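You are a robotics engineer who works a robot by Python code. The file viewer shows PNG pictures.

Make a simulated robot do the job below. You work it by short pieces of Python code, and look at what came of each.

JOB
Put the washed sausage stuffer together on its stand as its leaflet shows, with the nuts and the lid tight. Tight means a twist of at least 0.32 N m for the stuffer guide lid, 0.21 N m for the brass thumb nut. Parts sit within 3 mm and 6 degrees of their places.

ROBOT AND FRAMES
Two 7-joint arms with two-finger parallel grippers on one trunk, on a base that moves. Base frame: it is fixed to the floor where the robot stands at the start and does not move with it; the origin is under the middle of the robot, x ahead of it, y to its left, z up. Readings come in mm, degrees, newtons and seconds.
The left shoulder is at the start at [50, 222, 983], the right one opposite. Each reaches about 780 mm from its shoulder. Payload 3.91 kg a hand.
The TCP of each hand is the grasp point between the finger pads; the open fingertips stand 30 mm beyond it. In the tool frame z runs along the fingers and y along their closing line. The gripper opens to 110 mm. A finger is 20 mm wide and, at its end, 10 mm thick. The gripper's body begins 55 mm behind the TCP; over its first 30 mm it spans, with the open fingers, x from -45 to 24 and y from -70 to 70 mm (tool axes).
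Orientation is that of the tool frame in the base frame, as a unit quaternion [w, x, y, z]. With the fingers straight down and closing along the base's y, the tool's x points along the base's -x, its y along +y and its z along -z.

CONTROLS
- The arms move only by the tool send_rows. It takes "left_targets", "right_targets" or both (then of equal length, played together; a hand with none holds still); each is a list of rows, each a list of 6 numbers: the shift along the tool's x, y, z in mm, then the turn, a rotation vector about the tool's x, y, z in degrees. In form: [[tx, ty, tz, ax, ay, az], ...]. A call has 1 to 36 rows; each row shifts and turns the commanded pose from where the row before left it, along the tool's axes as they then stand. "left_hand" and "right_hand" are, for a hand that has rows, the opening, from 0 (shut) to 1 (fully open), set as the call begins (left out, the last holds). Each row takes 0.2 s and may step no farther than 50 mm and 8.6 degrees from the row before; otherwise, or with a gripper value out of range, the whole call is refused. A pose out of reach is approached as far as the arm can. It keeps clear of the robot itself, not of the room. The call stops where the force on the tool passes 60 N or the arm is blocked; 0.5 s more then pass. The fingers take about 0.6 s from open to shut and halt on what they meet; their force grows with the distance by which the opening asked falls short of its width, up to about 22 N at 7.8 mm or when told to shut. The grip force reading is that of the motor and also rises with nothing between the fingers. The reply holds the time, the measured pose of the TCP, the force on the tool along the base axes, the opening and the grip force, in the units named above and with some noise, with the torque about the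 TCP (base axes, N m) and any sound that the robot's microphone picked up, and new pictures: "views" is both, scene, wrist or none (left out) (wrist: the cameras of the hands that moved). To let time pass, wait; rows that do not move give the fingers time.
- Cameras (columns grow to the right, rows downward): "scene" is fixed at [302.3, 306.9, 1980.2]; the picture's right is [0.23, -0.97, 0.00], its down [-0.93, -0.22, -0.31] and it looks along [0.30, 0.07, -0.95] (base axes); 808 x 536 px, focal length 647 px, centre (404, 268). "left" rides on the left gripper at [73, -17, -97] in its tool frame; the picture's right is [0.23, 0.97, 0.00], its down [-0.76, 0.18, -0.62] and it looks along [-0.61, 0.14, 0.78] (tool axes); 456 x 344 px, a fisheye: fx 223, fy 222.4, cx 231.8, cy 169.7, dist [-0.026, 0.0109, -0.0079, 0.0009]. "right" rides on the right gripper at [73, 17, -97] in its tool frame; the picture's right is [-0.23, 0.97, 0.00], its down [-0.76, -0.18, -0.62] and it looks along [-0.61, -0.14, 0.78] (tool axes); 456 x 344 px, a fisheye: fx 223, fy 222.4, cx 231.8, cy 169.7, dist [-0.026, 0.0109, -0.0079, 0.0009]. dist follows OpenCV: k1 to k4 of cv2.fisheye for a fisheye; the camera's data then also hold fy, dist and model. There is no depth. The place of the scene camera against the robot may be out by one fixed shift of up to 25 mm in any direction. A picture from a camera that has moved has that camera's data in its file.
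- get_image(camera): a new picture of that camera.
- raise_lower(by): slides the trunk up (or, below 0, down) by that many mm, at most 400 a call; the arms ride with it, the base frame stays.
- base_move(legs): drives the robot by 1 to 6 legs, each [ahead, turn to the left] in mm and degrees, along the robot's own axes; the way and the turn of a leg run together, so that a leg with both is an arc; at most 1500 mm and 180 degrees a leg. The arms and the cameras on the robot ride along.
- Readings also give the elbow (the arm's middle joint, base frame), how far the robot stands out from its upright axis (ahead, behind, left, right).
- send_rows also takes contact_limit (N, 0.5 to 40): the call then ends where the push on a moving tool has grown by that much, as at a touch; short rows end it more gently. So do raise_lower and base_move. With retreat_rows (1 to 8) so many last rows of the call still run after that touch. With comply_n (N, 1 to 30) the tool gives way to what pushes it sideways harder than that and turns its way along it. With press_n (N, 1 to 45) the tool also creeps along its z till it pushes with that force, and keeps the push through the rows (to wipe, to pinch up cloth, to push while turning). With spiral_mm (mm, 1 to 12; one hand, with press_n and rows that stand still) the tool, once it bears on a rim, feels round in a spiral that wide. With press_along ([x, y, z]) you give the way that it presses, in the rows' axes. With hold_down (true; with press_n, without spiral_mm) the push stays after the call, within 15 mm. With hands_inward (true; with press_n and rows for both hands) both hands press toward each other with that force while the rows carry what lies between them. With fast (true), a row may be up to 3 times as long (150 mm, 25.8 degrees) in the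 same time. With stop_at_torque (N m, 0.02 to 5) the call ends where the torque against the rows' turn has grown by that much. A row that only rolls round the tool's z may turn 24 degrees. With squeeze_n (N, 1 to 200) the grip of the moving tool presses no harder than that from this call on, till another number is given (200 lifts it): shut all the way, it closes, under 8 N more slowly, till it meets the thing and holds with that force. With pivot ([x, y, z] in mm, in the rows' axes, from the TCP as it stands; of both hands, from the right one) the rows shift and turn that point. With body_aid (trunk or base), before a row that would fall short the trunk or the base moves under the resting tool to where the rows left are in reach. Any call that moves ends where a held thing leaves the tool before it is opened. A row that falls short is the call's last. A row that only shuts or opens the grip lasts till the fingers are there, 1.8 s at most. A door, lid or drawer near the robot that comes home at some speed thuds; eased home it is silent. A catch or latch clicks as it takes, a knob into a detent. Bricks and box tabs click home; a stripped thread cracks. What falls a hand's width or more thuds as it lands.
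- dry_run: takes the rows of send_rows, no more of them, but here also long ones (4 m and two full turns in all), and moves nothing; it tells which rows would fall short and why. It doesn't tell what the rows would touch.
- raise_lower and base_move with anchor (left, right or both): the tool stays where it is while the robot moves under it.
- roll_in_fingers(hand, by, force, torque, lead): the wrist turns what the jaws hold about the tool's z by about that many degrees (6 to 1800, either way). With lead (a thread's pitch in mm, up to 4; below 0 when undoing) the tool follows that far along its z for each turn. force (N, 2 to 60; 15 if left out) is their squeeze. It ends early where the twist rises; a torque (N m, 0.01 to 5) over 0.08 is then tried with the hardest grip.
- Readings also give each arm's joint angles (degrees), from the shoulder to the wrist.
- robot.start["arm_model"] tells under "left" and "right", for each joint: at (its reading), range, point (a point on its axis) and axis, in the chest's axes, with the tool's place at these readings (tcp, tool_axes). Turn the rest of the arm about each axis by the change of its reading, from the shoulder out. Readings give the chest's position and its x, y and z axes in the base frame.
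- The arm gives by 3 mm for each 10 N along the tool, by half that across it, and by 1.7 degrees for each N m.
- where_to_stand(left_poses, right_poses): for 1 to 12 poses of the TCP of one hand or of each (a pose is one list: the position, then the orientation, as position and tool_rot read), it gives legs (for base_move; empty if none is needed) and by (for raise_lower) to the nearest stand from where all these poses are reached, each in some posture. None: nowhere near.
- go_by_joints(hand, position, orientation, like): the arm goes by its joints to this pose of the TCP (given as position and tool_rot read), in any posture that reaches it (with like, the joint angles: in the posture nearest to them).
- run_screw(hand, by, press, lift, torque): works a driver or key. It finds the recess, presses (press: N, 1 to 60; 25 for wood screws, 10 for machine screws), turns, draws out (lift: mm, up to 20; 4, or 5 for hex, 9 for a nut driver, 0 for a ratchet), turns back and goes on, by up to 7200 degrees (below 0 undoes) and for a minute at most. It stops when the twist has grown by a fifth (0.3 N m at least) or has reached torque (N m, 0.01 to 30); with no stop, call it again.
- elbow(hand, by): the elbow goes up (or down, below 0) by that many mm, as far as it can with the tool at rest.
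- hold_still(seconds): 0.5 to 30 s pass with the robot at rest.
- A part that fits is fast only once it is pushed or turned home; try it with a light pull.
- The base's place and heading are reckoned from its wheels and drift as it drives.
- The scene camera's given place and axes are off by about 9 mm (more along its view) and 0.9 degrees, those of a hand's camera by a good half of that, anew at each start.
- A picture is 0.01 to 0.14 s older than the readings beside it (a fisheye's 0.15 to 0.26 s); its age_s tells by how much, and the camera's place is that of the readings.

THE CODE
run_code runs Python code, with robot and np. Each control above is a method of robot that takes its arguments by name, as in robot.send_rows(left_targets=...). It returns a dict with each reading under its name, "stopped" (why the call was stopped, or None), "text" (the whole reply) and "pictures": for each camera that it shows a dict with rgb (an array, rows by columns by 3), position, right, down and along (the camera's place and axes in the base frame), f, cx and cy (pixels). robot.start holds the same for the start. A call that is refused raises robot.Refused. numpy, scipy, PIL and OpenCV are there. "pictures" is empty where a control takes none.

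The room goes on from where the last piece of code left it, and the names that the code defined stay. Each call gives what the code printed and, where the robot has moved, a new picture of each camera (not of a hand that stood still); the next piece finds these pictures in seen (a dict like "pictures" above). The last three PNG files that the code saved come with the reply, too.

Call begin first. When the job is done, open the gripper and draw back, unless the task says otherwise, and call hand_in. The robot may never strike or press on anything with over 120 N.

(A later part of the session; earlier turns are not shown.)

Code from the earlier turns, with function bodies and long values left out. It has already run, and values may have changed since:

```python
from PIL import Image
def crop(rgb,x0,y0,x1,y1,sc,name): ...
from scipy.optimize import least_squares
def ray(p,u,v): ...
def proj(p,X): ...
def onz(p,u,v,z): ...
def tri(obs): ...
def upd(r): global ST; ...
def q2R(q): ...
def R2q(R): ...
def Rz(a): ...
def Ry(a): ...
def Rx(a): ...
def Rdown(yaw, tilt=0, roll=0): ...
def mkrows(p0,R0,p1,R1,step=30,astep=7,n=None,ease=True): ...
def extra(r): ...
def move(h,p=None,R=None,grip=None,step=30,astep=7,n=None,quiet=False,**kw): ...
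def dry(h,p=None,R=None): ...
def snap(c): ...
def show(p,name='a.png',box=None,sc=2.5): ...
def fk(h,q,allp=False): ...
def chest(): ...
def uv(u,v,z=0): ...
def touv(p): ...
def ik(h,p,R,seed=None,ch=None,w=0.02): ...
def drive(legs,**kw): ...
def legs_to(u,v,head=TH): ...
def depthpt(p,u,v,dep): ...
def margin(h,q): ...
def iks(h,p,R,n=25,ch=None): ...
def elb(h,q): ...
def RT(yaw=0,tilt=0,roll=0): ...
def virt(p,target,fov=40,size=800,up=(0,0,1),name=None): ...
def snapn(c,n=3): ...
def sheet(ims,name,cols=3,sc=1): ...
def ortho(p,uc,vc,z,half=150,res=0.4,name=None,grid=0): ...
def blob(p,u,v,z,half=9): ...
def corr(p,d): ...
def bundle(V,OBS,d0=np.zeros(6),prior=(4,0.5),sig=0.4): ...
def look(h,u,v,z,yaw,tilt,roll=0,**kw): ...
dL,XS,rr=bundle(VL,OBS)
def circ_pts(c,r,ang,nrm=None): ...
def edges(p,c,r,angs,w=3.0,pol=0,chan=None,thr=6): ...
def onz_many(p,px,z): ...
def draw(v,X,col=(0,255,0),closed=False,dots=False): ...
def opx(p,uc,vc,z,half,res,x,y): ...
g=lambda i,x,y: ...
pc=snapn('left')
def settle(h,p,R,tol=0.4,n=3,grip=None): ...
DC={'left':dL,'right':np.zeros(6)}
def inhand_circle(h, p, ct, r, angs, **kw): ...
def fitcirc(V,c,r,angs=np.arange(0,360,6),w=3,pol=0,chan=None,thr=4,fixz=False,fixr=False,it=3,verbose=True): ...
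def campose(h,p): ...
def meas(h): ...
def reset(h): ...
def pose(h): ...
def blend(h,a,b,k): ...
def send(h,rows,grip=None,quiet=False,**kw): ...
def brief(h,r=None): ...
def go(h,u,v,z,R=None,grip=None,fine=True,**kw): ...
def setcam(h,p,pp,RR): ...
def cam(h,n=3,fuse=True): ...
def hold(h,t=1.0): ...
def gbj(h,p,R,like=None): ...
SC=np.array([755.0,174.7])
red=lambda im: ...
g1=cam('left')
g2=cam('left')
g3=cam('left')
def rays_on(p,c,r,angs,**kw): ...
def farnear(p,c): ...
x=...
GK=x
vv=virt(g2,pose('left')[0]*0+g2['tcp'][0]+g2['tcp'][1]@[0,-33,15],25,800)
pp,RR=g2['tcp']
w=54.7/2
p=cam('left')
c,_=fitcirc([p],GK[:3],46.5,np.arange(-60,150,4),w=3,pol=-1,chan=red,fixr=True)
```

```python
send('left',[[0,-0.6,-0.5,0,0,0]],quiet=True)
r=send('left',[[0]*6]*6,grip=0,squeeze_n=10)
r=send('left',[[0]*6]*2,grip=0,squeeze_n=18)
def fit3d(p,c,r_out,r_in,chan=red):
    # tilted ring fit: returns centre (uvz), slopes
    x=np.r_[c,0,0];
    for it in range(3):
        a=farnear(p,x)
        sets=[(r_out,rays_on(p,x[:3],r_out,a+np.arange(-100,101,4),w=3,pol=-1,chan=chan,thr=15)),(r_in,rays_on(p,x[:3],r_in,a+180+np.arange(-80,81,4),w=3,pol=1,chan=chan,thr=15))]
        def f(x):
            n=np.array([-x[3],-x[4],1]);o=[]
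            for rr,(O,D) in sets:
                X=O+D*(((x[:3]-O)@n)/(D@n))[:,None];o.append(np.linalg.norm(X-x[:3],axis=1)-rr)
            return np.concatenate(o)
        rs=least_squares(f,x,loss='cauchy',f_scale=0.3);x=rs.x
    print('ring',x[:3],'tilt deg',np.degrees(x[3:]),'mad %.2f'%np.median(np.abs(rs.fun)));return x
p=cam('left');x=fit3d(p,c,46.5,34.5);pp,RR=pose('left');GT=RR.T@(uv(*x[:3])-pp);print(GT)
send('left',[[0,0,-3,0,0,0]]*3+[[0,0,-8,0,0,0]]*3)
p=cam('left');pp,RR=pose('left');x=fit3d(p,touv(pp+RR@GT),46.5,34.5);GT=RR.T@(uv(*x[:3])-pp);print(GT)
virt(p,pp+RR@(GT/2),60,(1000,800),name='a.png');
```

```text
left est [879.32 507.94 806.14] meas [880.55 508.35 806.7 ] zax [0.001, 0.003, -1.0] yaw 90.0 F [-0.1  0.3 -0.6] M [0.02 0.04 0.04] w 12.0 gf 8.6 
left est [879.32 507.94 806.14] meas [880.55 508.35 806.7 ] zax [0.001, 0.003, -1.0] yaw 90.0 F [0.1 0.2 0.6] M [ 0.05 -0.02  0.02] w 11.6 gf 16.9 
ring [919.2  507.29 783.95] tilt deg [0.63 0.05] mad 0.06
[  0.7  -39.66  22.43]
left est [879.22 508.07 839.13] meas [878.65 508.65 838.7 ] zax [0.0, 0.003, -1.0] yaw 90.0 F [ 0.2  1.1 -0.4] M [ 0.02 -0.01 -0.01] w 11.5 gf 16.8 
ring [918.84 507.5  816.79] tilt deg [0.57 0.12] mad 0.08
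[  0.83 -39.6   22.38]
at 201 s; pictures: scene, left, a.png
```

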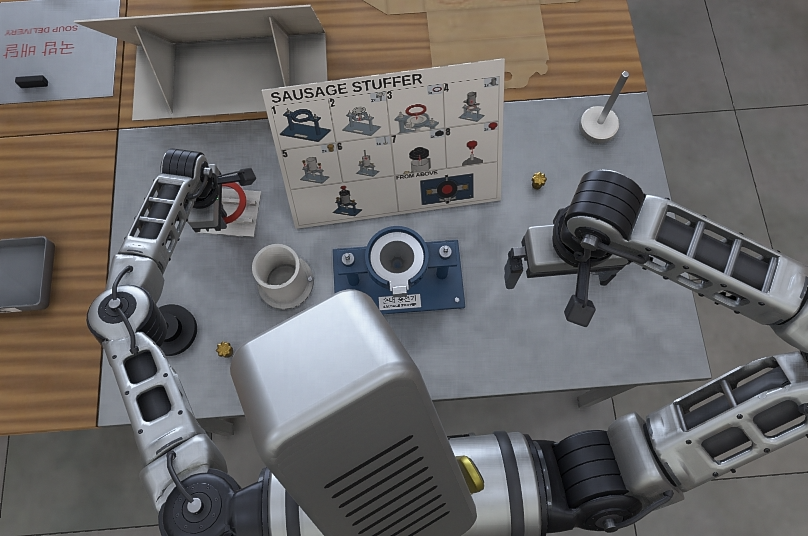

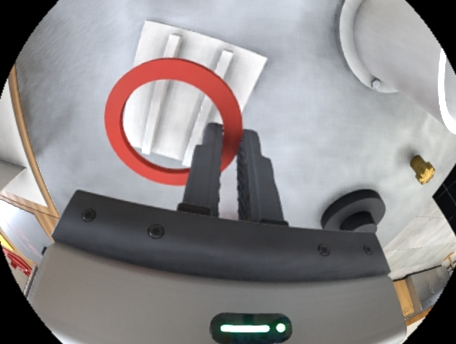

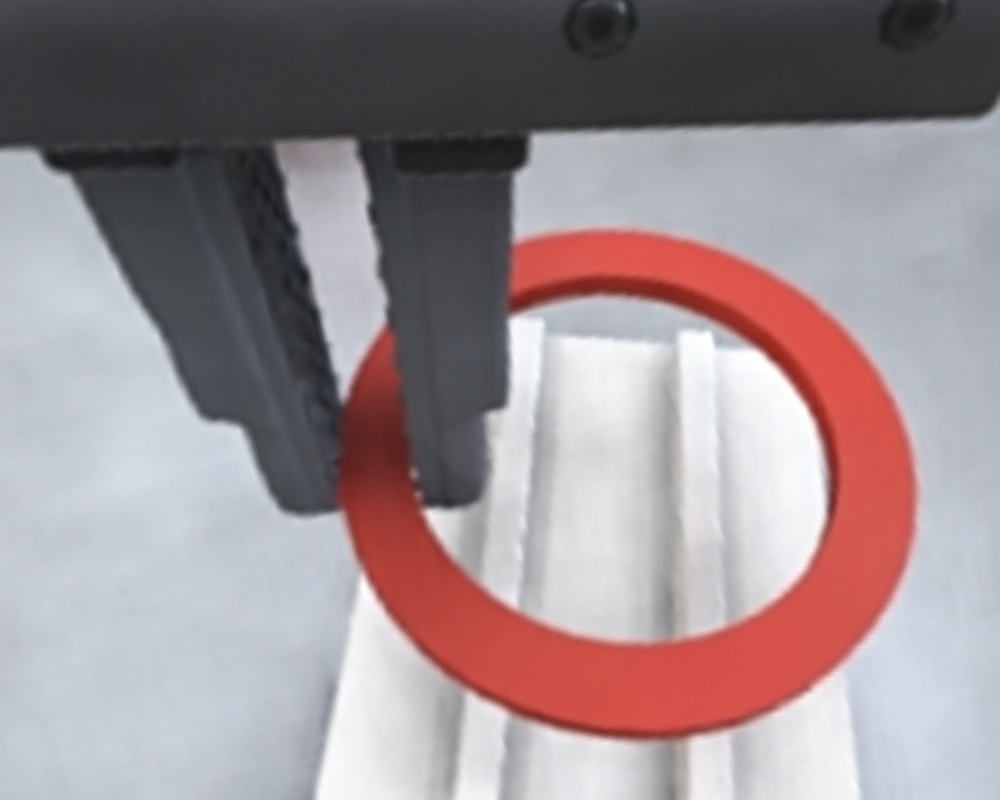

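```python
go('left',870,508,900,RT(90),step=20,fine=False)
go('left',790,490,990,RT(90),step=25,fine=False)
Rn=RT(90.6)
u,v,z=touv(uv(*SC,896.5)-Rn@GT);print(u,v,z)
go('left',u,v,990,Rn,step=25)
r=move('left',uv(u,v,938),Rn,step=5,contact_limit=3)
p=cam('left');pp,RR=pose('left');x=fit3d(p,touv(pp+RR@GT),46.5,34.5)
c1,_=fitcirc([p],[*SC,898.1],56,np.r_[-150:20:4],w=2.5,fixz=True,fixr=True,thr=2)
virt(p,uv(740,165,900),70,(1100,900),name='a.png');
```

```text
715.397825348292 175.11053510934428 918.8811929247855
left est [715.39 175.56 990.33] meas [715.39 176.46 991.  ] zax [-0.001, 0.001, -1.0] yaw 90.6 F [ 0.5  0.  -0.2] M [-0.04  0.   -0.01] w 11.5 gf 17.5 
left est [715.45 175.46 938.2 ] meas [715.61 176.49 938.8 ] zax [-0.001, 0.001, -1.0] yaw 90.6 F [-0.5 -0.2  0.6] M [-0.01  0.   -0.01] w 11.5 gf 16.9 
ring [755.03 175.47 916.13] tilt deg [ 0.13 -0.15] mad 0.06
circle [754.38 173.83 898.1 ] r 56.00 n 41 mad 0.19
at 211 s; pictures: scene, left, a.png
```

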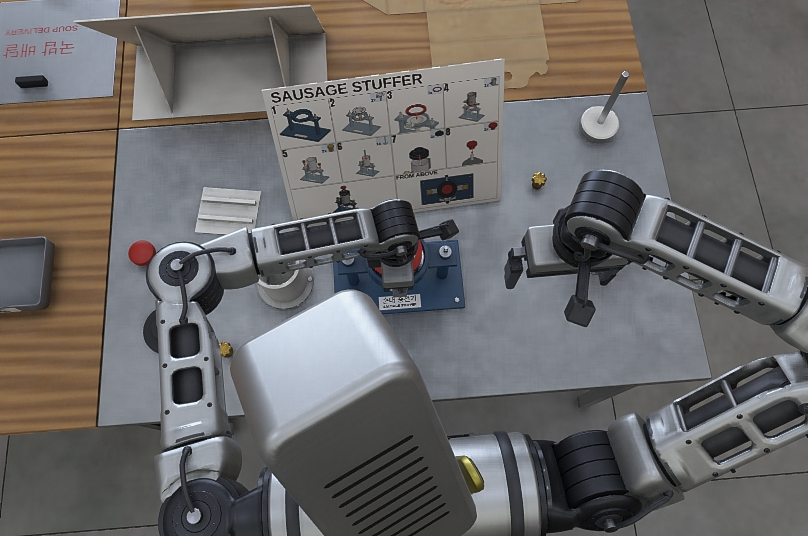

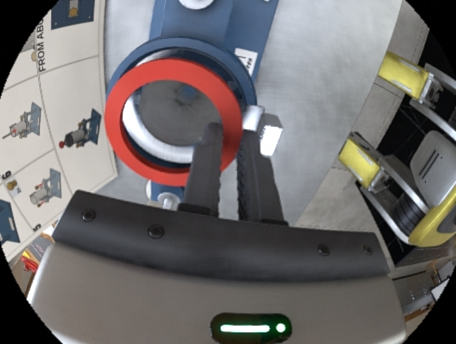

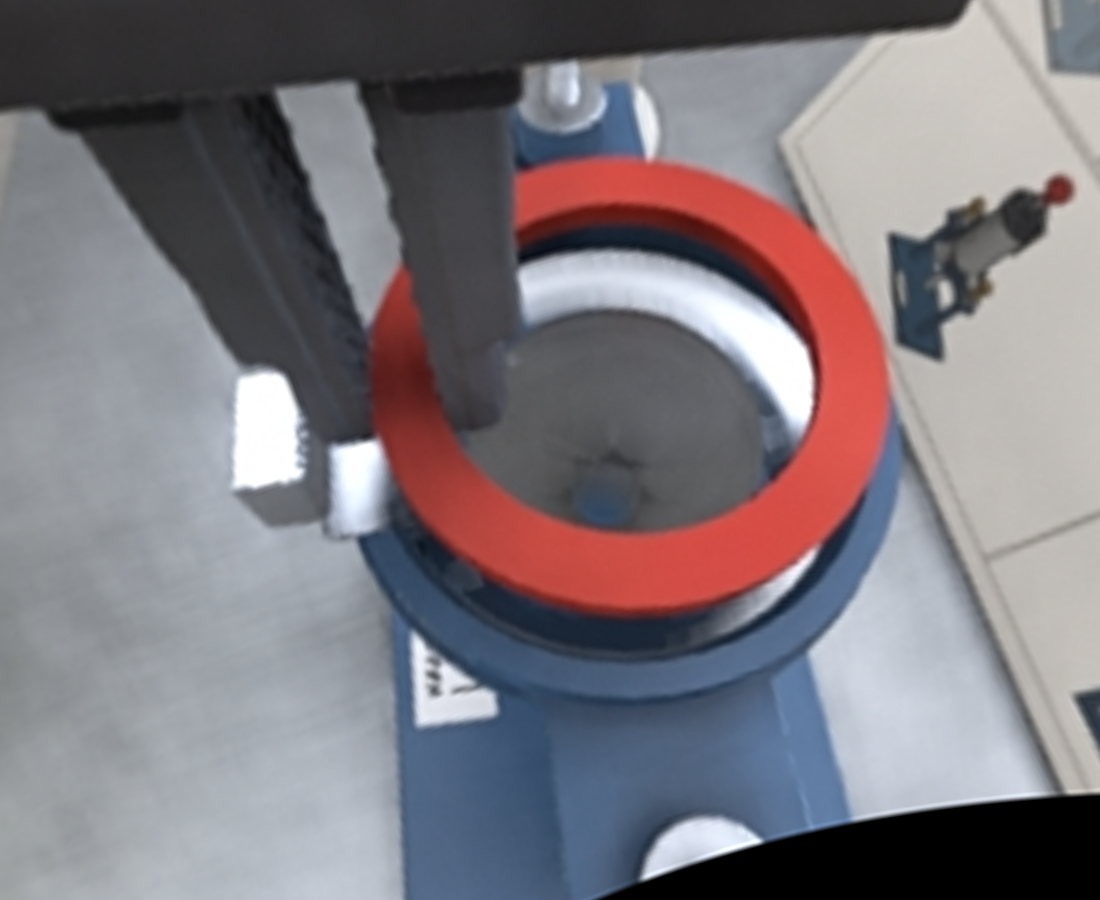

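```python
def rel(h,du,dv,dz,n=None,**kw):
    p,R=pose(h);return move(h,p+uv(du,dv,dz),R,n=n,**kw)
rel('left',-0.3,-1.3,0,quiet=True)
r=rel('left',0,0,-24,n=24,contact_limit=3)
hold('left')
p=cam('left');pp,RR=pose('left');x=fit3d(p,touv(pp+RR@GT),46.5,34.5)
c1,_=fitcirc([p],[*SC,898.1],56,np.r_[-150:60:4],w=2.5,fixr=True,thr=2)
virt(p,uv(740,165,900),70,(1100,900),name='a.png');
```

```text
left est [715.52 172.95 918.7 ] meas [715.52 172.95 918.7 ] zax [-0.004, 0.002, -1.0] yaw 90.6 F [-0.  -0.1 -0.1] M [ 0.05 -0.01  0.03] w 11.5 gf 16.6 STOP: stopped in row 24 (left hand): the force on the tool changed by as much as was asked; the commanded pose now l
left est [715.52 172.95 918.7 ] meas [715.52 172.95 918.7 ] zax [-0.004, 0.002, -1.0] yaw 90.6 F [-1.3 -1.4 -0.2] M [ 0.01 -0.   -0.01] w 11.5 gf 17.4 
ring [755.   172.78 896.74] tilt deg [-0.19  0.08] mad 0.09
circle [755.07 174.07 898.21] r 56.00 n 53 mad 0.19
at 218 s; pictures: scene, left, a.png
```

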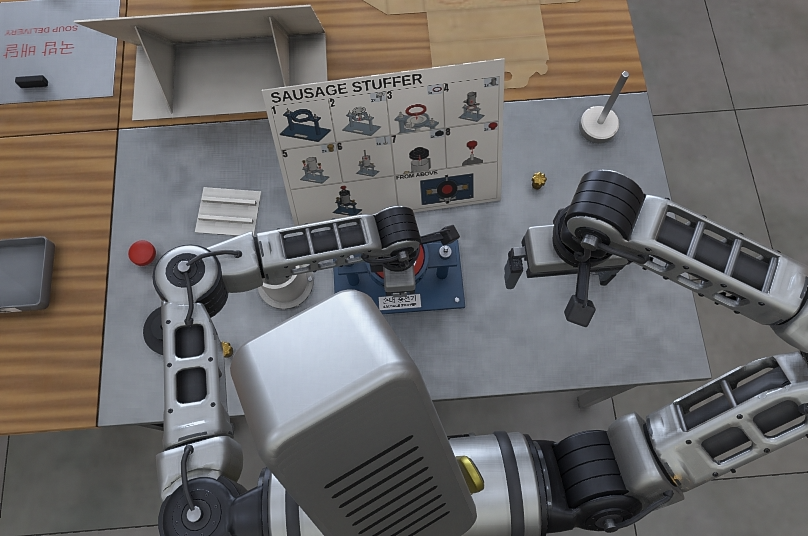

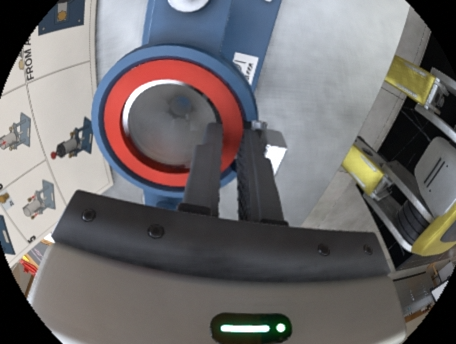

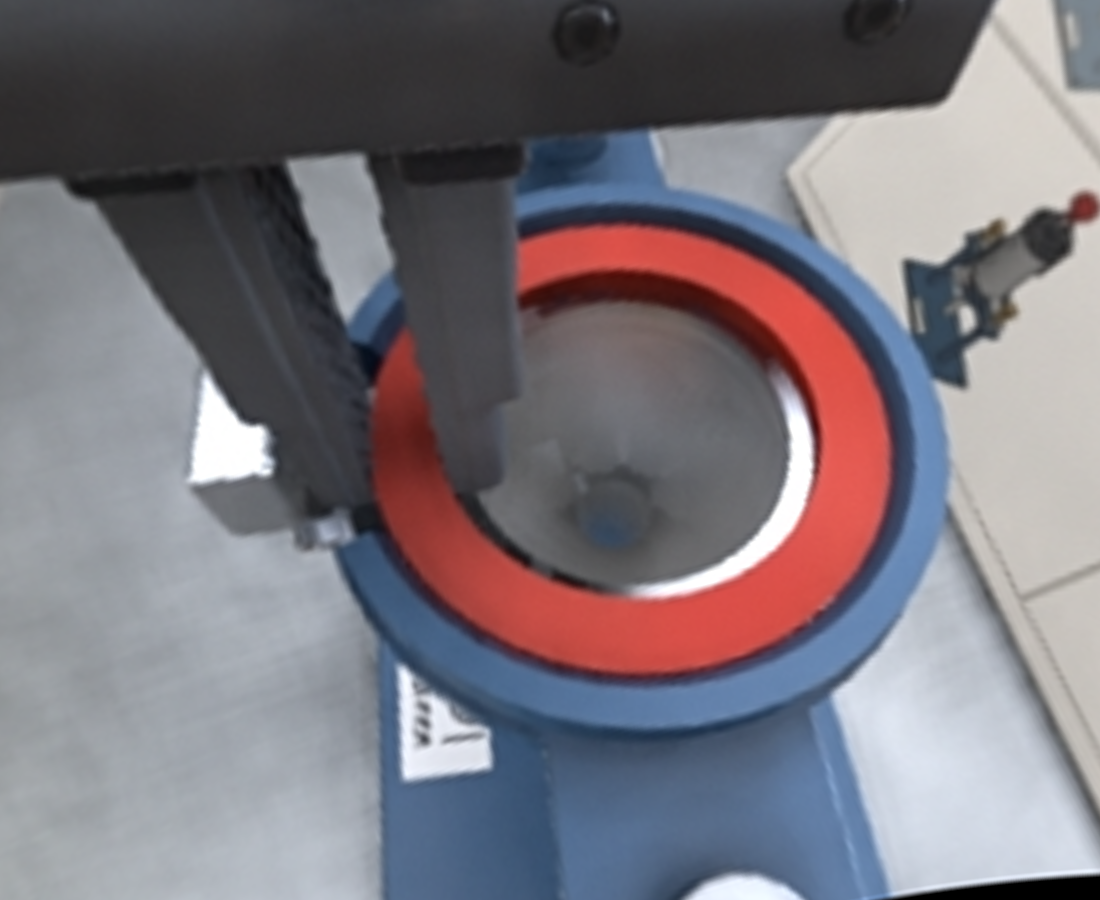

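```python
rel('left',0,0,0.7,quiet=True);rel('left',0,1.1,0,quiet=True)
r=rel('left',0,0,-2.5,n=6,contact_limit=3)
p=cam('left');pp,RR=pose('left');x=fit3d(p,touv(pp+RR@GT),46.5,34.5)
c1,_=fitcirc([p],[*SC,898.1],56,np.r_[-150:60:4],w=2.5,fixr=True,thr=2)
send('left',[[0]*6]*4,grip=0.148,squeeze_n=200)
rel('left',0,0,18,n=9);
go('left',755,175,985,RT(90),grip=0.8)
pa=cam('left')
go('left',765,190,985,RT(0))
pb=cam('left')
fitcirc([pa,pb],[*SC,898.1],56,np.r_[-140:141:5],w=2,thr=2)
for p in(pa,pb): fit3d(p,[*SC,896.5],46.5,34.5)
ortho(pb,745,175,897,(80,110),0.2,name='a.png',grid=10);
```

```text
left est [715.59 175.13 918.1 ] meas [715.59 175.13 918.1 ] zax [-0.004, 0.002, -1.0] yaw 90.6 F [-0.4 -0.4  0.4] M [ 0.02 -0.02 -0.02] w 11.5 gf 17.0 STOP: stopped in row 6 (left hand): the force on the tool changed by as much as was asked; the commanded pose now li
ring [755.21 174.9  896.39] tilt deg [-0.27  0.11] mad 0.07
circle [755.13 174.96 897.95] r 56.00 n 53 mad 0.13
left est [715.47 175.38 918.16] meas [715.5  175.16 918.1 ] zax [-0.004, 0.002, -1.0] yaw 90.5 F [1.1 0.1 0.2] M [-0.05  0.01 -0.05] w 16.9 gf 0.0 
left est [715.67 175.84 936.28] meas [715.86 176.3  936.4 ] zax [-0.004, 0.002, -1.0] yaw 90.6 F [-0.2  0.3  0.3] M [-0.03 -0.01 -0.02] w 16.9 gf 0.1 
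left est [754.81 175.33 985.2 ] meas [754.42 176.   985.6 ] zax [0.001, 0.0, -1.0] yaw 90.1 F [-0.3 -0.  -0.3] M [-0.   -0.01  0.03] w 87.8 gf 0.1 
left est [764.94 189.82 985.03] meas [764.83 189.46 985.1 ] zax [0.0, -0.002, -1.0] yaw -0.0 F [-0.5 -0.3  0.6] M [0.01 0.03 0.  ] w 87.8 gf 0.0 
circle [755.7  174.93 896.35] r 56.31 n 114 mad 0.25
ring [755.34 173.39 896.86] tilt deg [-0.21 -0.35] mad 0.11
ring [754.07 174.35 897.7 ] tilt deg [-0.51  0.66] mad 0.05
at 231 s; pictures: scene, left, a.png
```

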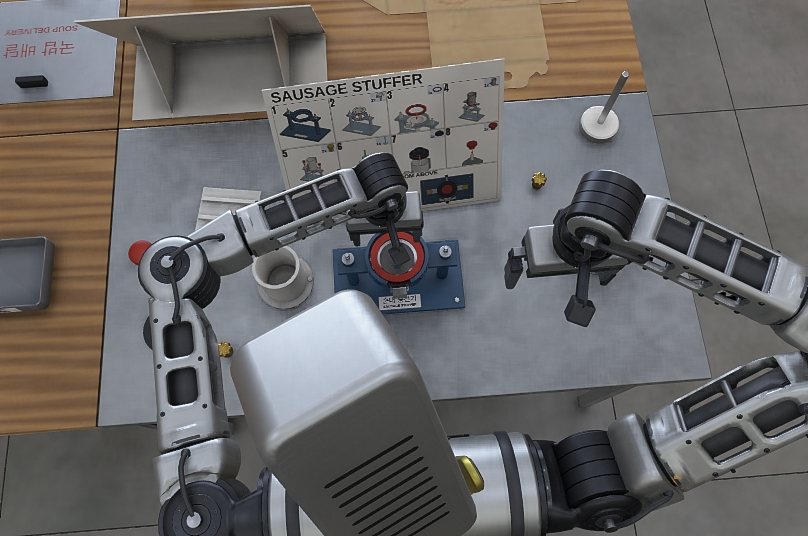

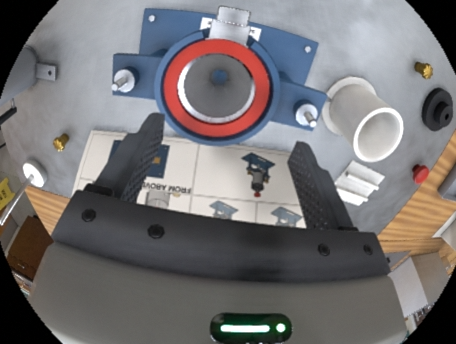

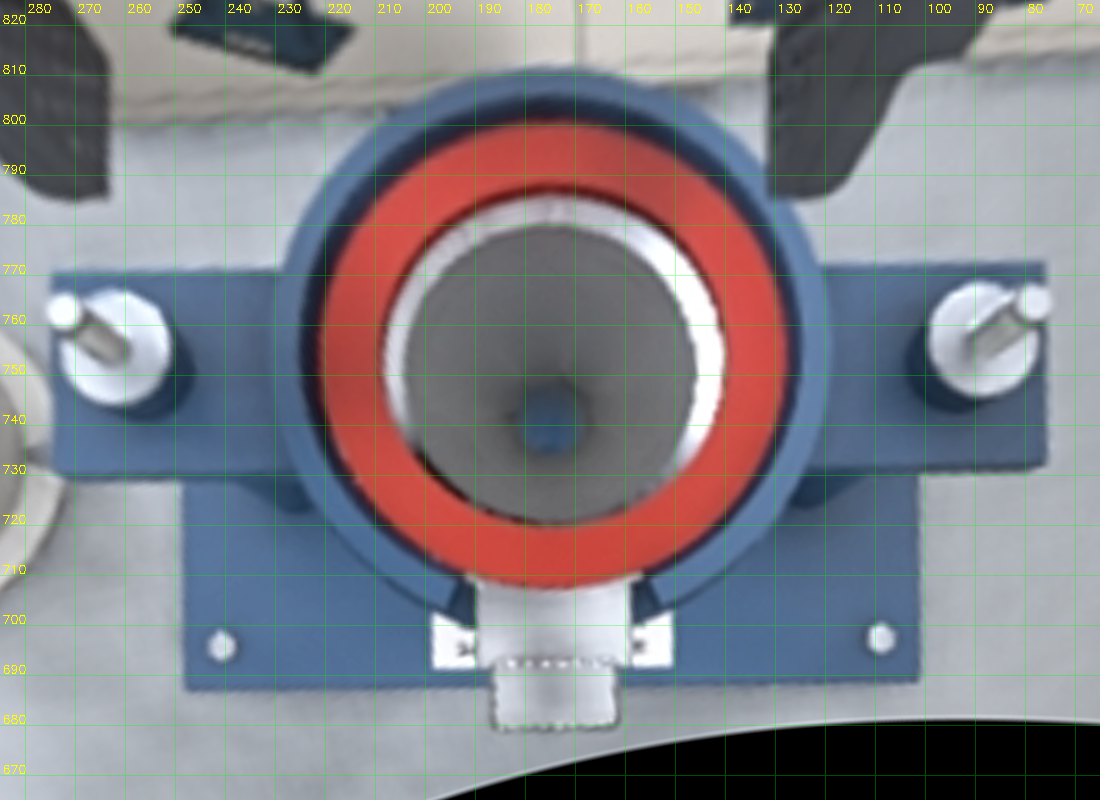

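```python
go('left',700,400,1050,RT(30),fine=False)
go('left',640,520,1080,RT(60),fine=False)
def rawcam(h):
    p=cam(h);DCs=DC[h];DC[h]=np.zeros(6);q=setcam(h,p['raw'],*p['tcp']);DC[h]=DCs;q['tcp']=p['tcp'];q['raw']=p['raw'];return q
VR=[]
go('right',720,100,1100,RT(0),fine=False)
for (u,v,z,yaw,tilt) in [(765,160,990,0,0),(790,155,990,35,0),(740,170,1000,0,22),(770,180,990,-45,0),(780,190,1060,-60,0),(760,190,990,-90,0),(760,190,1000,-90,20),(740,180,1000,-135,0),(730,170,990,-180,0)]:
    go('right',u,v,z,RT(yaw,tilt));VR.append(rawcam('right'))
sheet([ortho(p,760,180,771.5,(110,160),0.65,grid=50) for p in VR],'a.png',3)
```

```text
right est [764.39 161.   990.5 ] meas [763.16 163.01 991.5 ] zax [-0.0, -0.0, -1.0] yaw -0.0 F [-0.5  0.9  1. ] M [ 0.02 -0.01  0.02] w 110.0 gf 0.2 
right est [790.21 155.01 990.03] meas [790.64 155.03 990.1 ] zax [0.0, -0.001, -1.0] yaw 35.1 F [-0.3 -0.2  0.3] M [-0.01 -0.02 -0.01] w 110.0 gf 0.0 
right est [ 739.64  169.21 1000.23] meas [ 738.92  167.64 1000.7 ] zax [0.374, 0.0, -0.928] yaw -0.0 F [ 0.2  0.7 -0.5] M [-0.02 -0.   -0.01] w 110.0 gf 0.0 
right est [770.13 179.55 990.1 ] meas [770.39 178.65 990.3 ] zax [-0.0, -0.001, -1.0] yaw -45.0 F [0.2 1.7 0.4] M [ 0.04 -0.01 -0.01] w 110.0 gf 0.0 
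right est [ 779.69  189.56 1059.63] meas [ 779.07  188.67 1058.9 ] zax [0.0, 0.001, -1.0] yaw -59.9 F [-0.1 -0.5  0.5] M [-0.   -0.04  0.  ] w 110.0 gf 0.0 
right est [760.66 189.71 989.63] meas [761.99 189.12 988.9 ] zax [0.001, -0.001, -1.0] yaw -90.1 F [ 0.3 -0.4 -0.5] M [0.01 0.04 0.02] w 110.0 gf 0.1 
right est [ 759.98  190.05 1000.1 ] meas [ 759.92  190.2  1000.4 ] zax [-0.001, -0.34, -0.94] yaw -90.1 F [ 0.3 -0.5  0. ] M [ 0.03 -0.01  0.03] w 110.0 gf 0.1 
right est [739.68 180.24 999.83] meas [739.03 180.73 999.5 ] zax [-0.0, 0.001, -1.0] yaw -135.0 F [0.6 0.3 0.1] M [0.01 0.02 0.  ] w 110.0 gf 0.1 
right est [729.83 169.77 989.77] meas [729.48 169.31 989.3 ] zax [0.001, -0.0, -1.0] yaw -180.0 F [ 0.2 -0.4  0.2] M [-0.    0.03  0.  ] w 110.0 gf 0.0
at 259 s; pictures: scene, right, left, a.png
```

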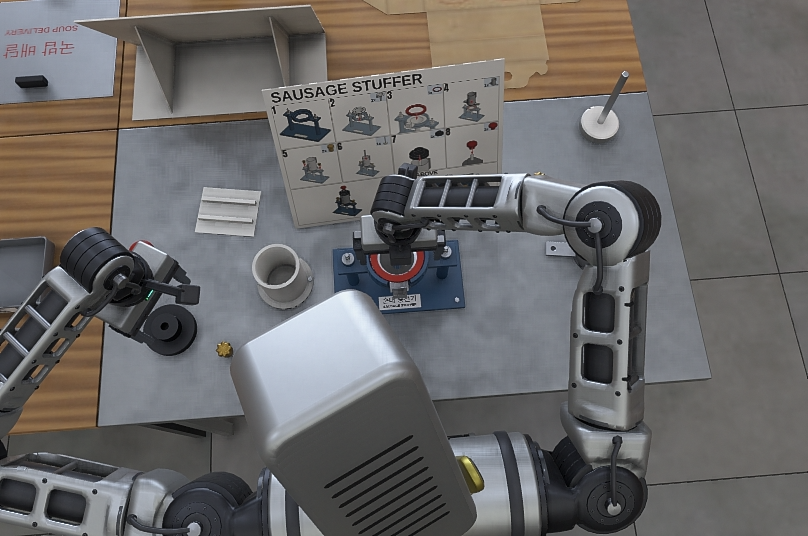

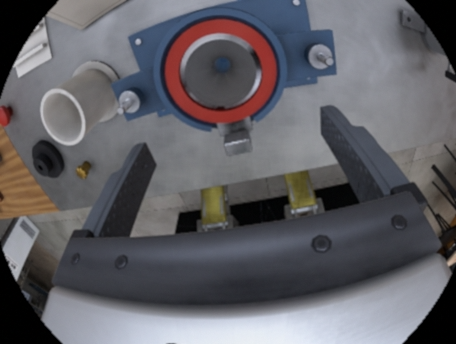

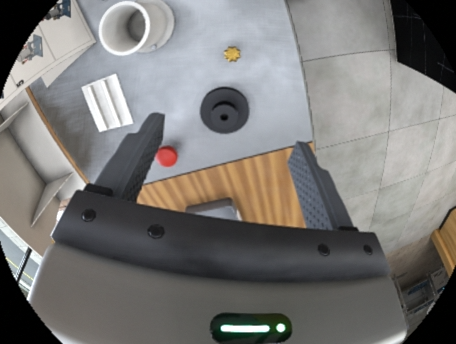

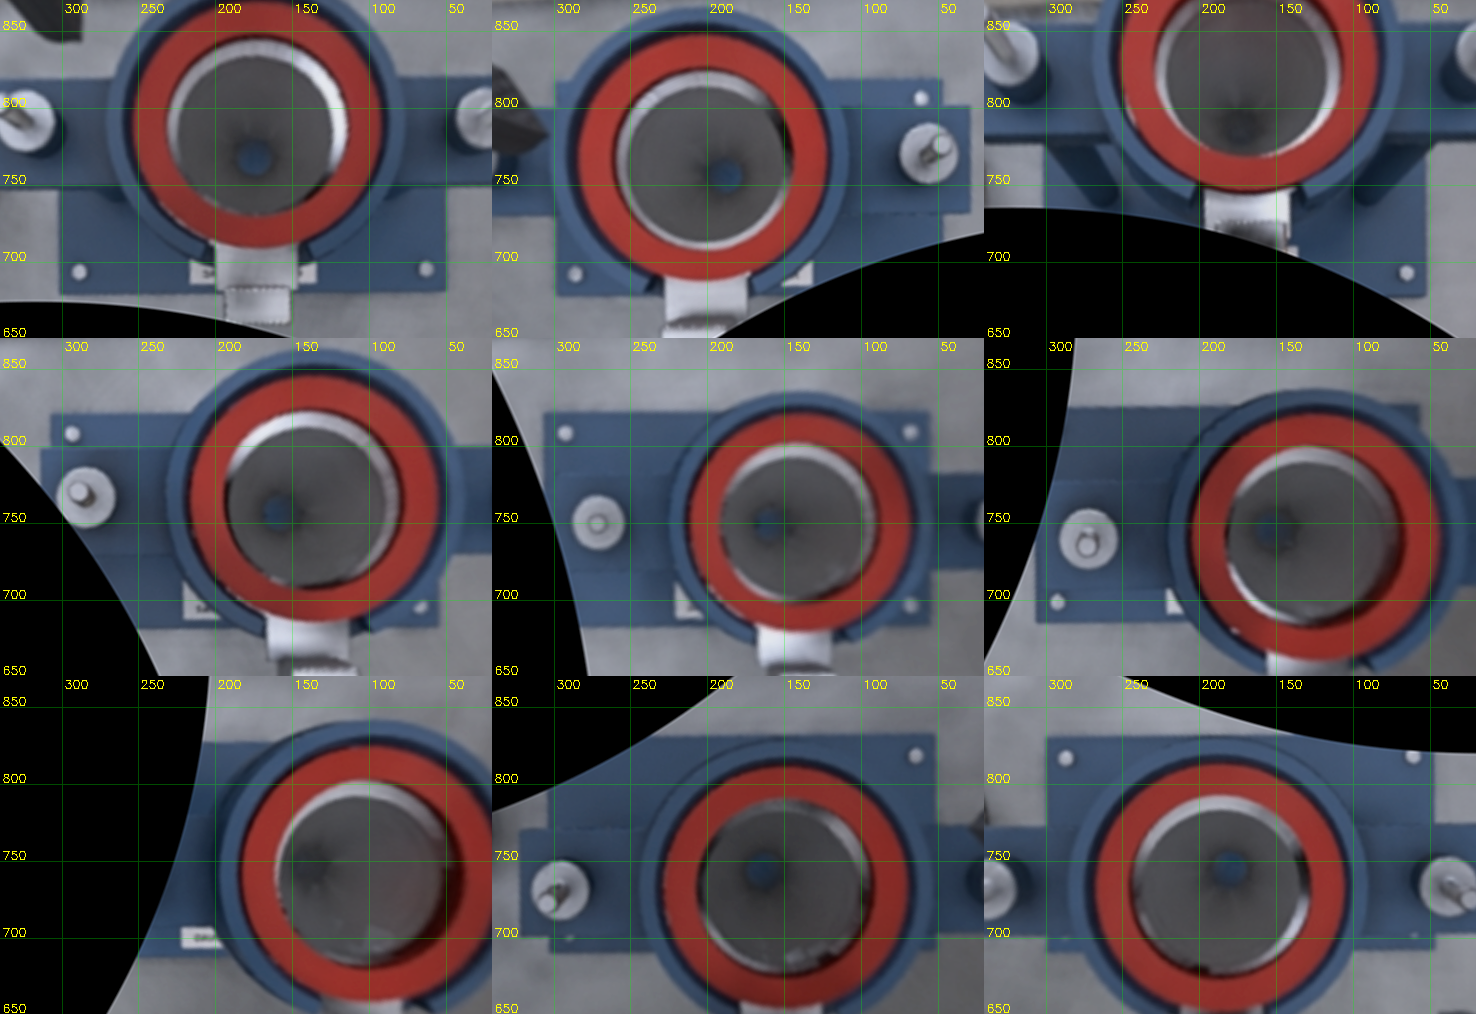

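```python
man={0:dict(FL=(79,272),FR=(426,269),sL=(24,120)),1:dict(FL=(575,274),BR=(921,98),sR=(929,153),tR=(941,145)),2:dict(FR=(1407,273)),
3:dict(BL=(72,434),sL=(85,496),tL=(78,491)),4:dict(BL=(565,433),BR=(911,432),FR=(911,605),sL=(598,522),tL=(597,523)),5:dict(FL=(1057,602),sL=(1088,538),tL=(1087,546)),
7:dict(BR=(916,755),sL=(560,889),tL=(547,902)),8:dict(BL=(1066,758),BR=(1413,756),sR=(1449,886),tR=(1467,899))}
OBR=[]
for i,d in man.items():
    for k,(x,y) in d.items():
        u=870-(y-338*(i//3))*.65;v=340-(x-492*(i%3))*.65
        if k[0] in 'FB': u,v=blob(VR[i],u,v,771.5)
        OBR.append((i,k,proj(VR[i],uv(u,v,771.5))))
for i,p in enumerate(VR):
    x=fit3d(p,[755,174.7,897],46.5,34.5);c,_=fitcirc([p],x[:3],46.5,np.arange(0,360,5),w=4,pol=-1,chan=red,fixz=True,thr=10)
    OBR.append((i,'g',proj(p,uv(*c))))
dR,XR,rr=bundle(VR,OBR)
XK=dict(XS);XK['sL']=uv(754.25,260.57,899.1);XK['sR']=uv(756.07,88.81,899);XK['g']=uv(754.8,174.5,896.5)
def f(x):
    Vc=[corr(p,x[:6]) for p in VR]
    return np.r_[np.concatenate([(proj(Vc[i],XK[k]+x[6:9])-px)/0.4 for i,k,px in OBR]),x[6:9]/0.5]
rs=least_squares(f,np.r_[dR,0,0,0],loss='soft_l1');print(rs.x,0.4*np.sqrt(np.mean(rs.fun**2)))
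DC['right']=rs.x[:6]
```

```text
ring [748.05 175.53 905.31] tilt deg [-0.36 -0.18] mad 0.09
circle [747.92 175.47 905.31] r 46.52 n 72 mad 0.09
ring [747.29 171.5  904.88] tilt deg [ 0.96 -0.4 ] mad 0.12
circle [747.61 171.26 904.88] r 46.59 n 72 mad 0.05
ring [743.59 176.34 901.11] tilt deg [-0.02  0.29] mad 0.10
circle [743.43 176.45 901.11] r 46.57 n 72 mad 0.07
ring [750.95 181.28 904.84] tilt deg [-0.73  0.38] mad 0.10
circle [750.73 181.56 904.84] r 46.53 n 72 mad 0.09
ring [752.46 182.27 906.62] tilt deg [-0.65  0.17] mad 0.12
circle [752.37 182.59 906.62] r 46.65 n 72 mad 0.21
ring [756.3  183.11 904.84] tilt deg [-0.43 -0.09] mad 0.12
circle [756.2  183.24 904.84] r 46.61 n 72 mad 0.09
ring [757.16 184.35 901.76] tilt deg [-0.23 -0.66] mad 0.07
circle [757.02 184.47 901.76] r 46.86 n 72 mad 0.20
ring [761.46 178.21 905.87] tilt deg [0.8  0.46] mad 0.12
circle [761.77 178.51 905.87] r 46.55 n 72 mad 0.09
ring [762.22 172.65 905.11] tilt deg [-0.48  0.09] mad 0.11
circle [762.17 172.55 905.11] r 46.63 n 72 mad 0.06
delta [-0.5   0.98 10.32  0.03  0.39 -0.55] sd [0.45 1.3  1.59 0.17 0.19 0.26] rms px 0.3437039884503137
BL [808.48 286.17 772.24] [0.77 1.19 3.49]
BR [812.44  65.58 770.35] [1.22 1.09 4.27]
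FL [697.93 284.05 771.26] [1.14 0.85 3.08]
FR [702.36  64.66 773.17] [1.24 1.66 3.67]
g [754.75 174.34 894.63] [0.21 0.19 1.63]
sL [754.43 260.78 899.37] [0.45 0.47 2.11]
sR [756.71  88.52 897.76] [0.49 0.72 2.53]
tL [754.01 260.77 918.02] [0.44 0.46 2.25]
tR [756.42  88.88 916.11] [0.48 0.72 2.42]
[ 0.02  1.47 10.3   0.08  0.17 -0.37  0.11  0.19 -0.09] 0.46463757699796837
at 259 s; pictures: none, as the robot has not moved
```

```python
go('right',730,100,1050,RT(-90),fine=False)
go('right',740,-100,1050,RT(-60),fine=False)
B=[]
for (u,v,z,yaw,tilt) in [(770,-200,1010,-90,0),(770,-215,1010,0,0),(720,-215,980,0,20),(760,-250,1010,-150,0),(770,-140,1000,-90,15)]:
    go('right',u,v,z,RT(yaw,tilt));B.append(cam('right'))
    if yaw==0 and tilt==20: go('right',740,-215,1020,RT(-60),fine=False)
sheet([virt(p,uv(778,-213,830),65,600,up=uv(1,0,0.3))['rgb'] for p in B],'a.png',3,0.85)
```

```text
right est [ 770.05 -200.32 1009.9 ] meas [ 770.14 -200.95 1009.7 ] zax [-0.001, 0.001, -1.0] yaw -90.0 F [ 0.4  0.1 -0.6] M [-0.02  0.01 -0.01] w 110.0 gf 0.0 
right est [ 770.12 -215.   1010.  ] meas [ 770.36 -214.99 1010.  ] zax [-0.0, -0.0, -1.0] yaw 0.0 F [-0.2  0.6  0.2] M [ 0.02 -0.02  0.01] w 110.0 gf 0.0 
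right est [ 720.13 -214.76  979.83] meas [ 720.38 -214.27  979.5 ] zax [0.344, -0.003, -0.939] yaw -0.1 F [ 1.   0.6 -0.7] M [ 0.02  0.   -0.02] w 110.0 gf 0.1 
right est [ 760.51 -250.23 1010.5 ] meas [ 761.52 -250.69 1011.5 ] zax [-0.0, 0.001, -1.0] yaw -150.0 F [-0.5 -0.8  0.4] M [-0.02 -0.   -0.01] w 110.0 gf 0.0 
right est [ 770.5  -140.58  999.77] meas [ 771.51 -141.73  999.3 ] zax [0.0, -0.26, -0.966] yaw -90.0 F [ 0.1 -0.3 -0.7] M [-0.01 -0.02  0.  ] w 110.0 gf 0.0
at 282 s; pictures: scene, right, a.png
```

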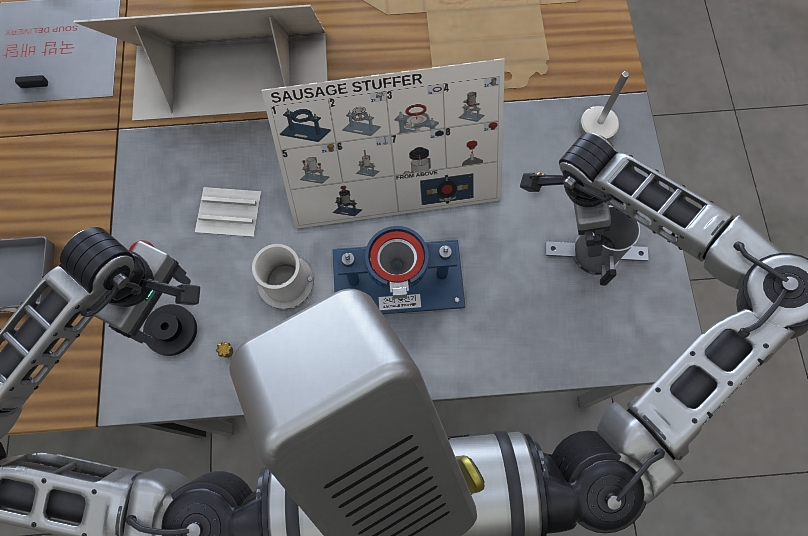

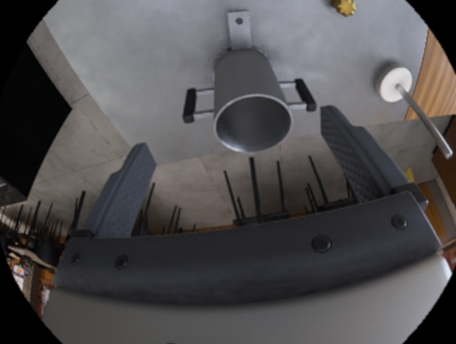

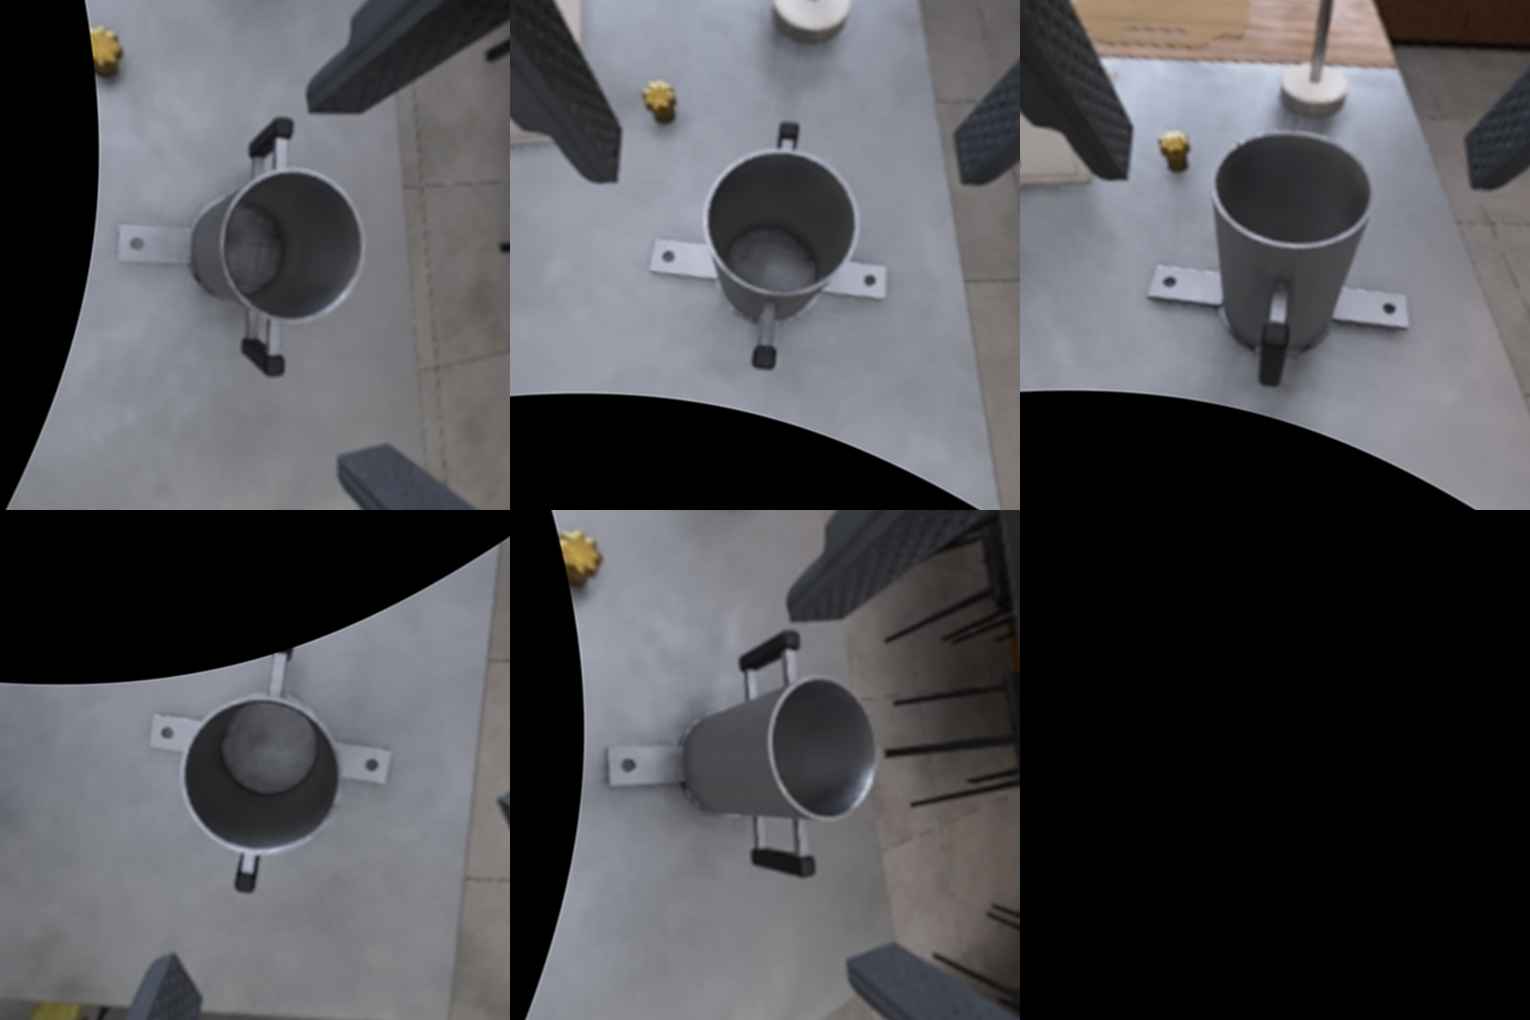

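```python
BV=[virt(p,uv(778,-213,830),65,600,up=uv(1,0,0.3)) for p in B]
def sp(i,x,y,V=None,sc=0.85,W=600,cols=3):
    V=V or BV
    return (V[i],x/sc-W*(i%cols),y/sc-W*(i//cols))
for nm,o in dict(hL=[sp(0,137,243),sp(1,668,256),sp(2,1169,282),sp(3,167,733),sp(4,628,765)],hR=[sp(1,869,280),sp(2,1389,308),sp(3,372,765)],
   rim=[sp(0,293,245),sp(1,781,220),sp(2,1292,188),sp(3,261,774),sp(4,823,748)],hdF=[sp(0,276,366),sp(1,764,356),sp(2,1276,335),sp(3,245,882),sp(4,808,866)],hdB=[sp(0,285,127),sp(1,789,130),sp(4,793,639)]).items():
    X,e=tri(o);print(nm,touv(X),e);globals()['b_'+nm]=touv(X)
ro=fitcirc(B,b_rim,41,np.arange(0,360,5),w=2,pol=-1,thr=4)
ri=fitcirc(B,b_rim,38,np.arange(0,360,5),w=3,pol=1,thr=4)
hL=fitcirc(B,b_hL,5,np.arange(0,360,20),w=2.5,pol=1,thr=2)
hR=fitcirc(B[1:4],b_hR,5,np.arange(0,360,20),w=2.5,pol=1,thr=2)
print(np.linalg.norm(hL[0]-hR[0]),(hL[0]+hR[0])/2,np.degrees(np.arctan2(-(hL[0]-hR[0])[0],(hL[0]-hR[0])[1])))
sheet([ortho(p,*((hL[0]+hR[0])/2),(70,115),0.3,grid=10) for p in B[:4]],'a.png',2)
```

```text
hL [ 793.61 -133.96  769.7 ] [0.89 0.22 0.77 1.21 0.83]
hR [ 771.36 -304.33  771.96] [0.67 0.29 0.86]
rim [ 783.24 -219.69  886.1 ] [0.1  0.15 0.44 0.5  0.31]
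hdF [ 708.39 -210.57  863.02] [0.39 0.72 0.94 0.45 0.94]
hdB [ 857.52 -229.48  863.01] [0.57 1.16 0.9 ]
circle [ 783.   -219.63  890.72] r 43.91 n 268 mad 0.21
circle [ 782.86 -219.51  890.38] r 40.92 n 360 mad 0.27
circle [ 793.48 -133.94  769.79] r 4.68 n 90 mad 0.34
circle [ 771.4  -304.69  770.66] r 4.60 n 54 mad 0.27
172.17352004105354 [ 782.44 -219.31  770.23] -7.368282059252791
at 282 s; pictures: a.png
```

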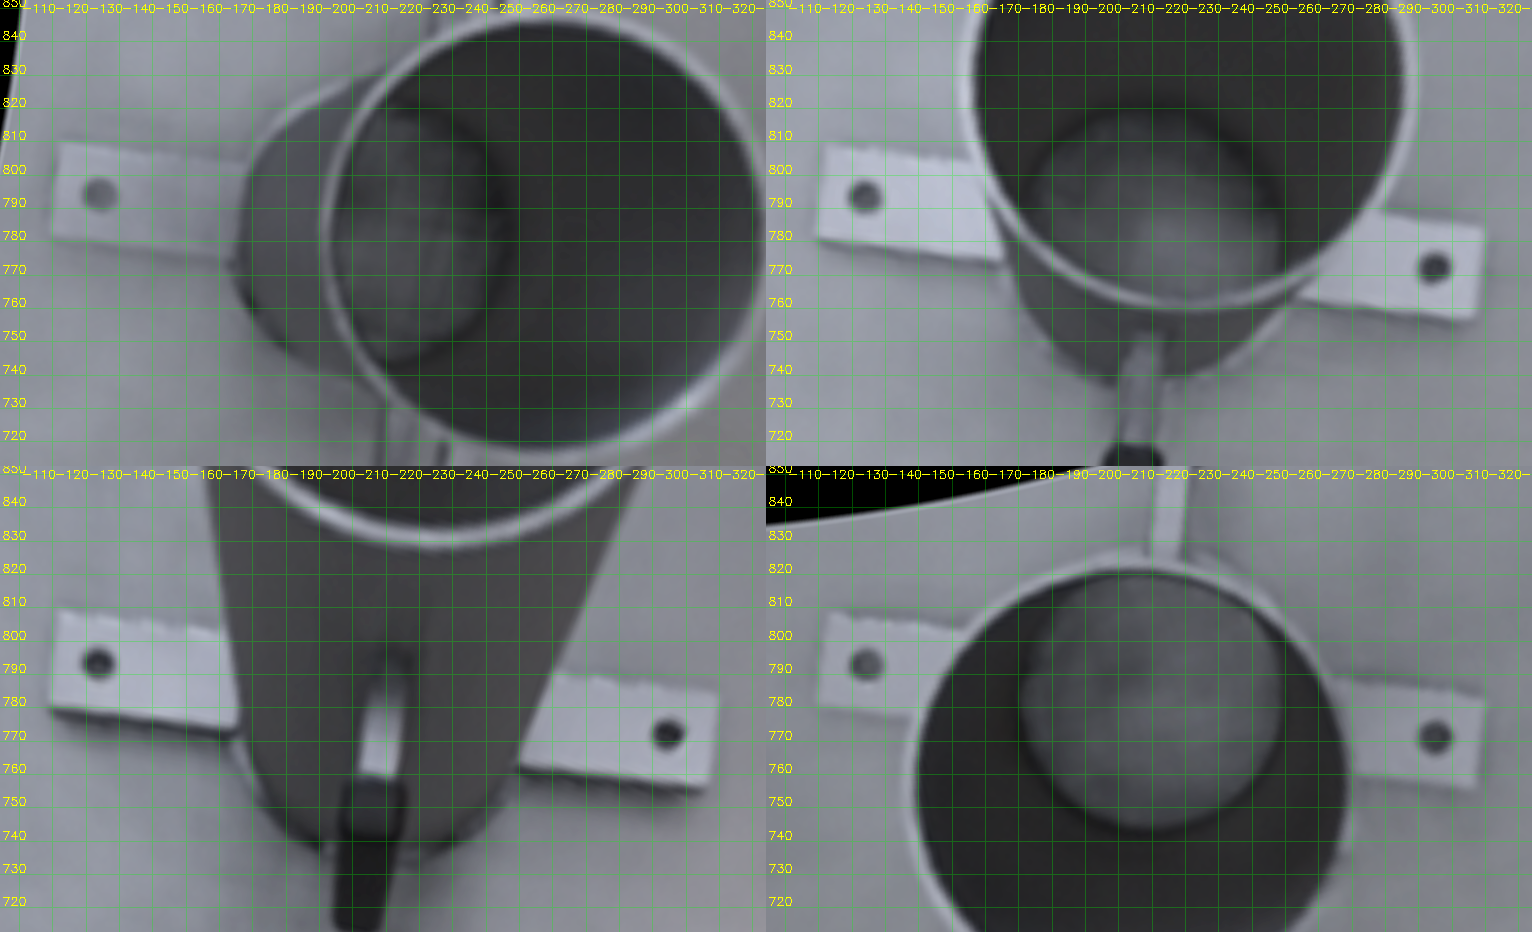

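```python
BC=np.array([782.8,-219.5]);BY=-7.4
go('right',770,-200,1010,RT(-45),fine=False)
go('right',*BC,960,RT(BY),grip=1)
p=cam('right');c,_=fitcirc([p],[*BC,890.5],41,np.arange(0,360,5),w=3,pol=1,fixr=True)
r=move('right',uv(*BC,878),RT(BY),step=5,contact_limit=4)
p=cam('right');c,_=fitcirc([p],[*BC,890.5],41,np.arange(110,250,4),w=3,pol=1,fixr=True,fixz=True)
show(p,'a.png',(60,0,420,260),3)
```

```text
right est [ 783.16 -219.55  960.33] meas [ 783.88 -219.64  961.  ] zax [-0.001, -0.001, -1.0] yaw -7.4 F [ 0.1  0.8 -0.3] M [-0.01  0.01  0.01] w 110.0 gf 0.0 
circle [ 783.99 -219.39  892.76] r 41.00 n 7 mad 0.21
right est [ 783.11 -219.71  877.83] meas [ 783.73 -220.12  877.5 ] zax [-0.001, -0.0, -1.0] yaw -7.4 F [ 0.3  0.6 -0.8] M [ 0.04  0.02 -0.03] w 110.0 gf 0.0 
circle [ 783.06 -223.37  890.5 ] r 41.00 n 18 mad 0.24
at 292 s; pictures: scene, right, a.png
```

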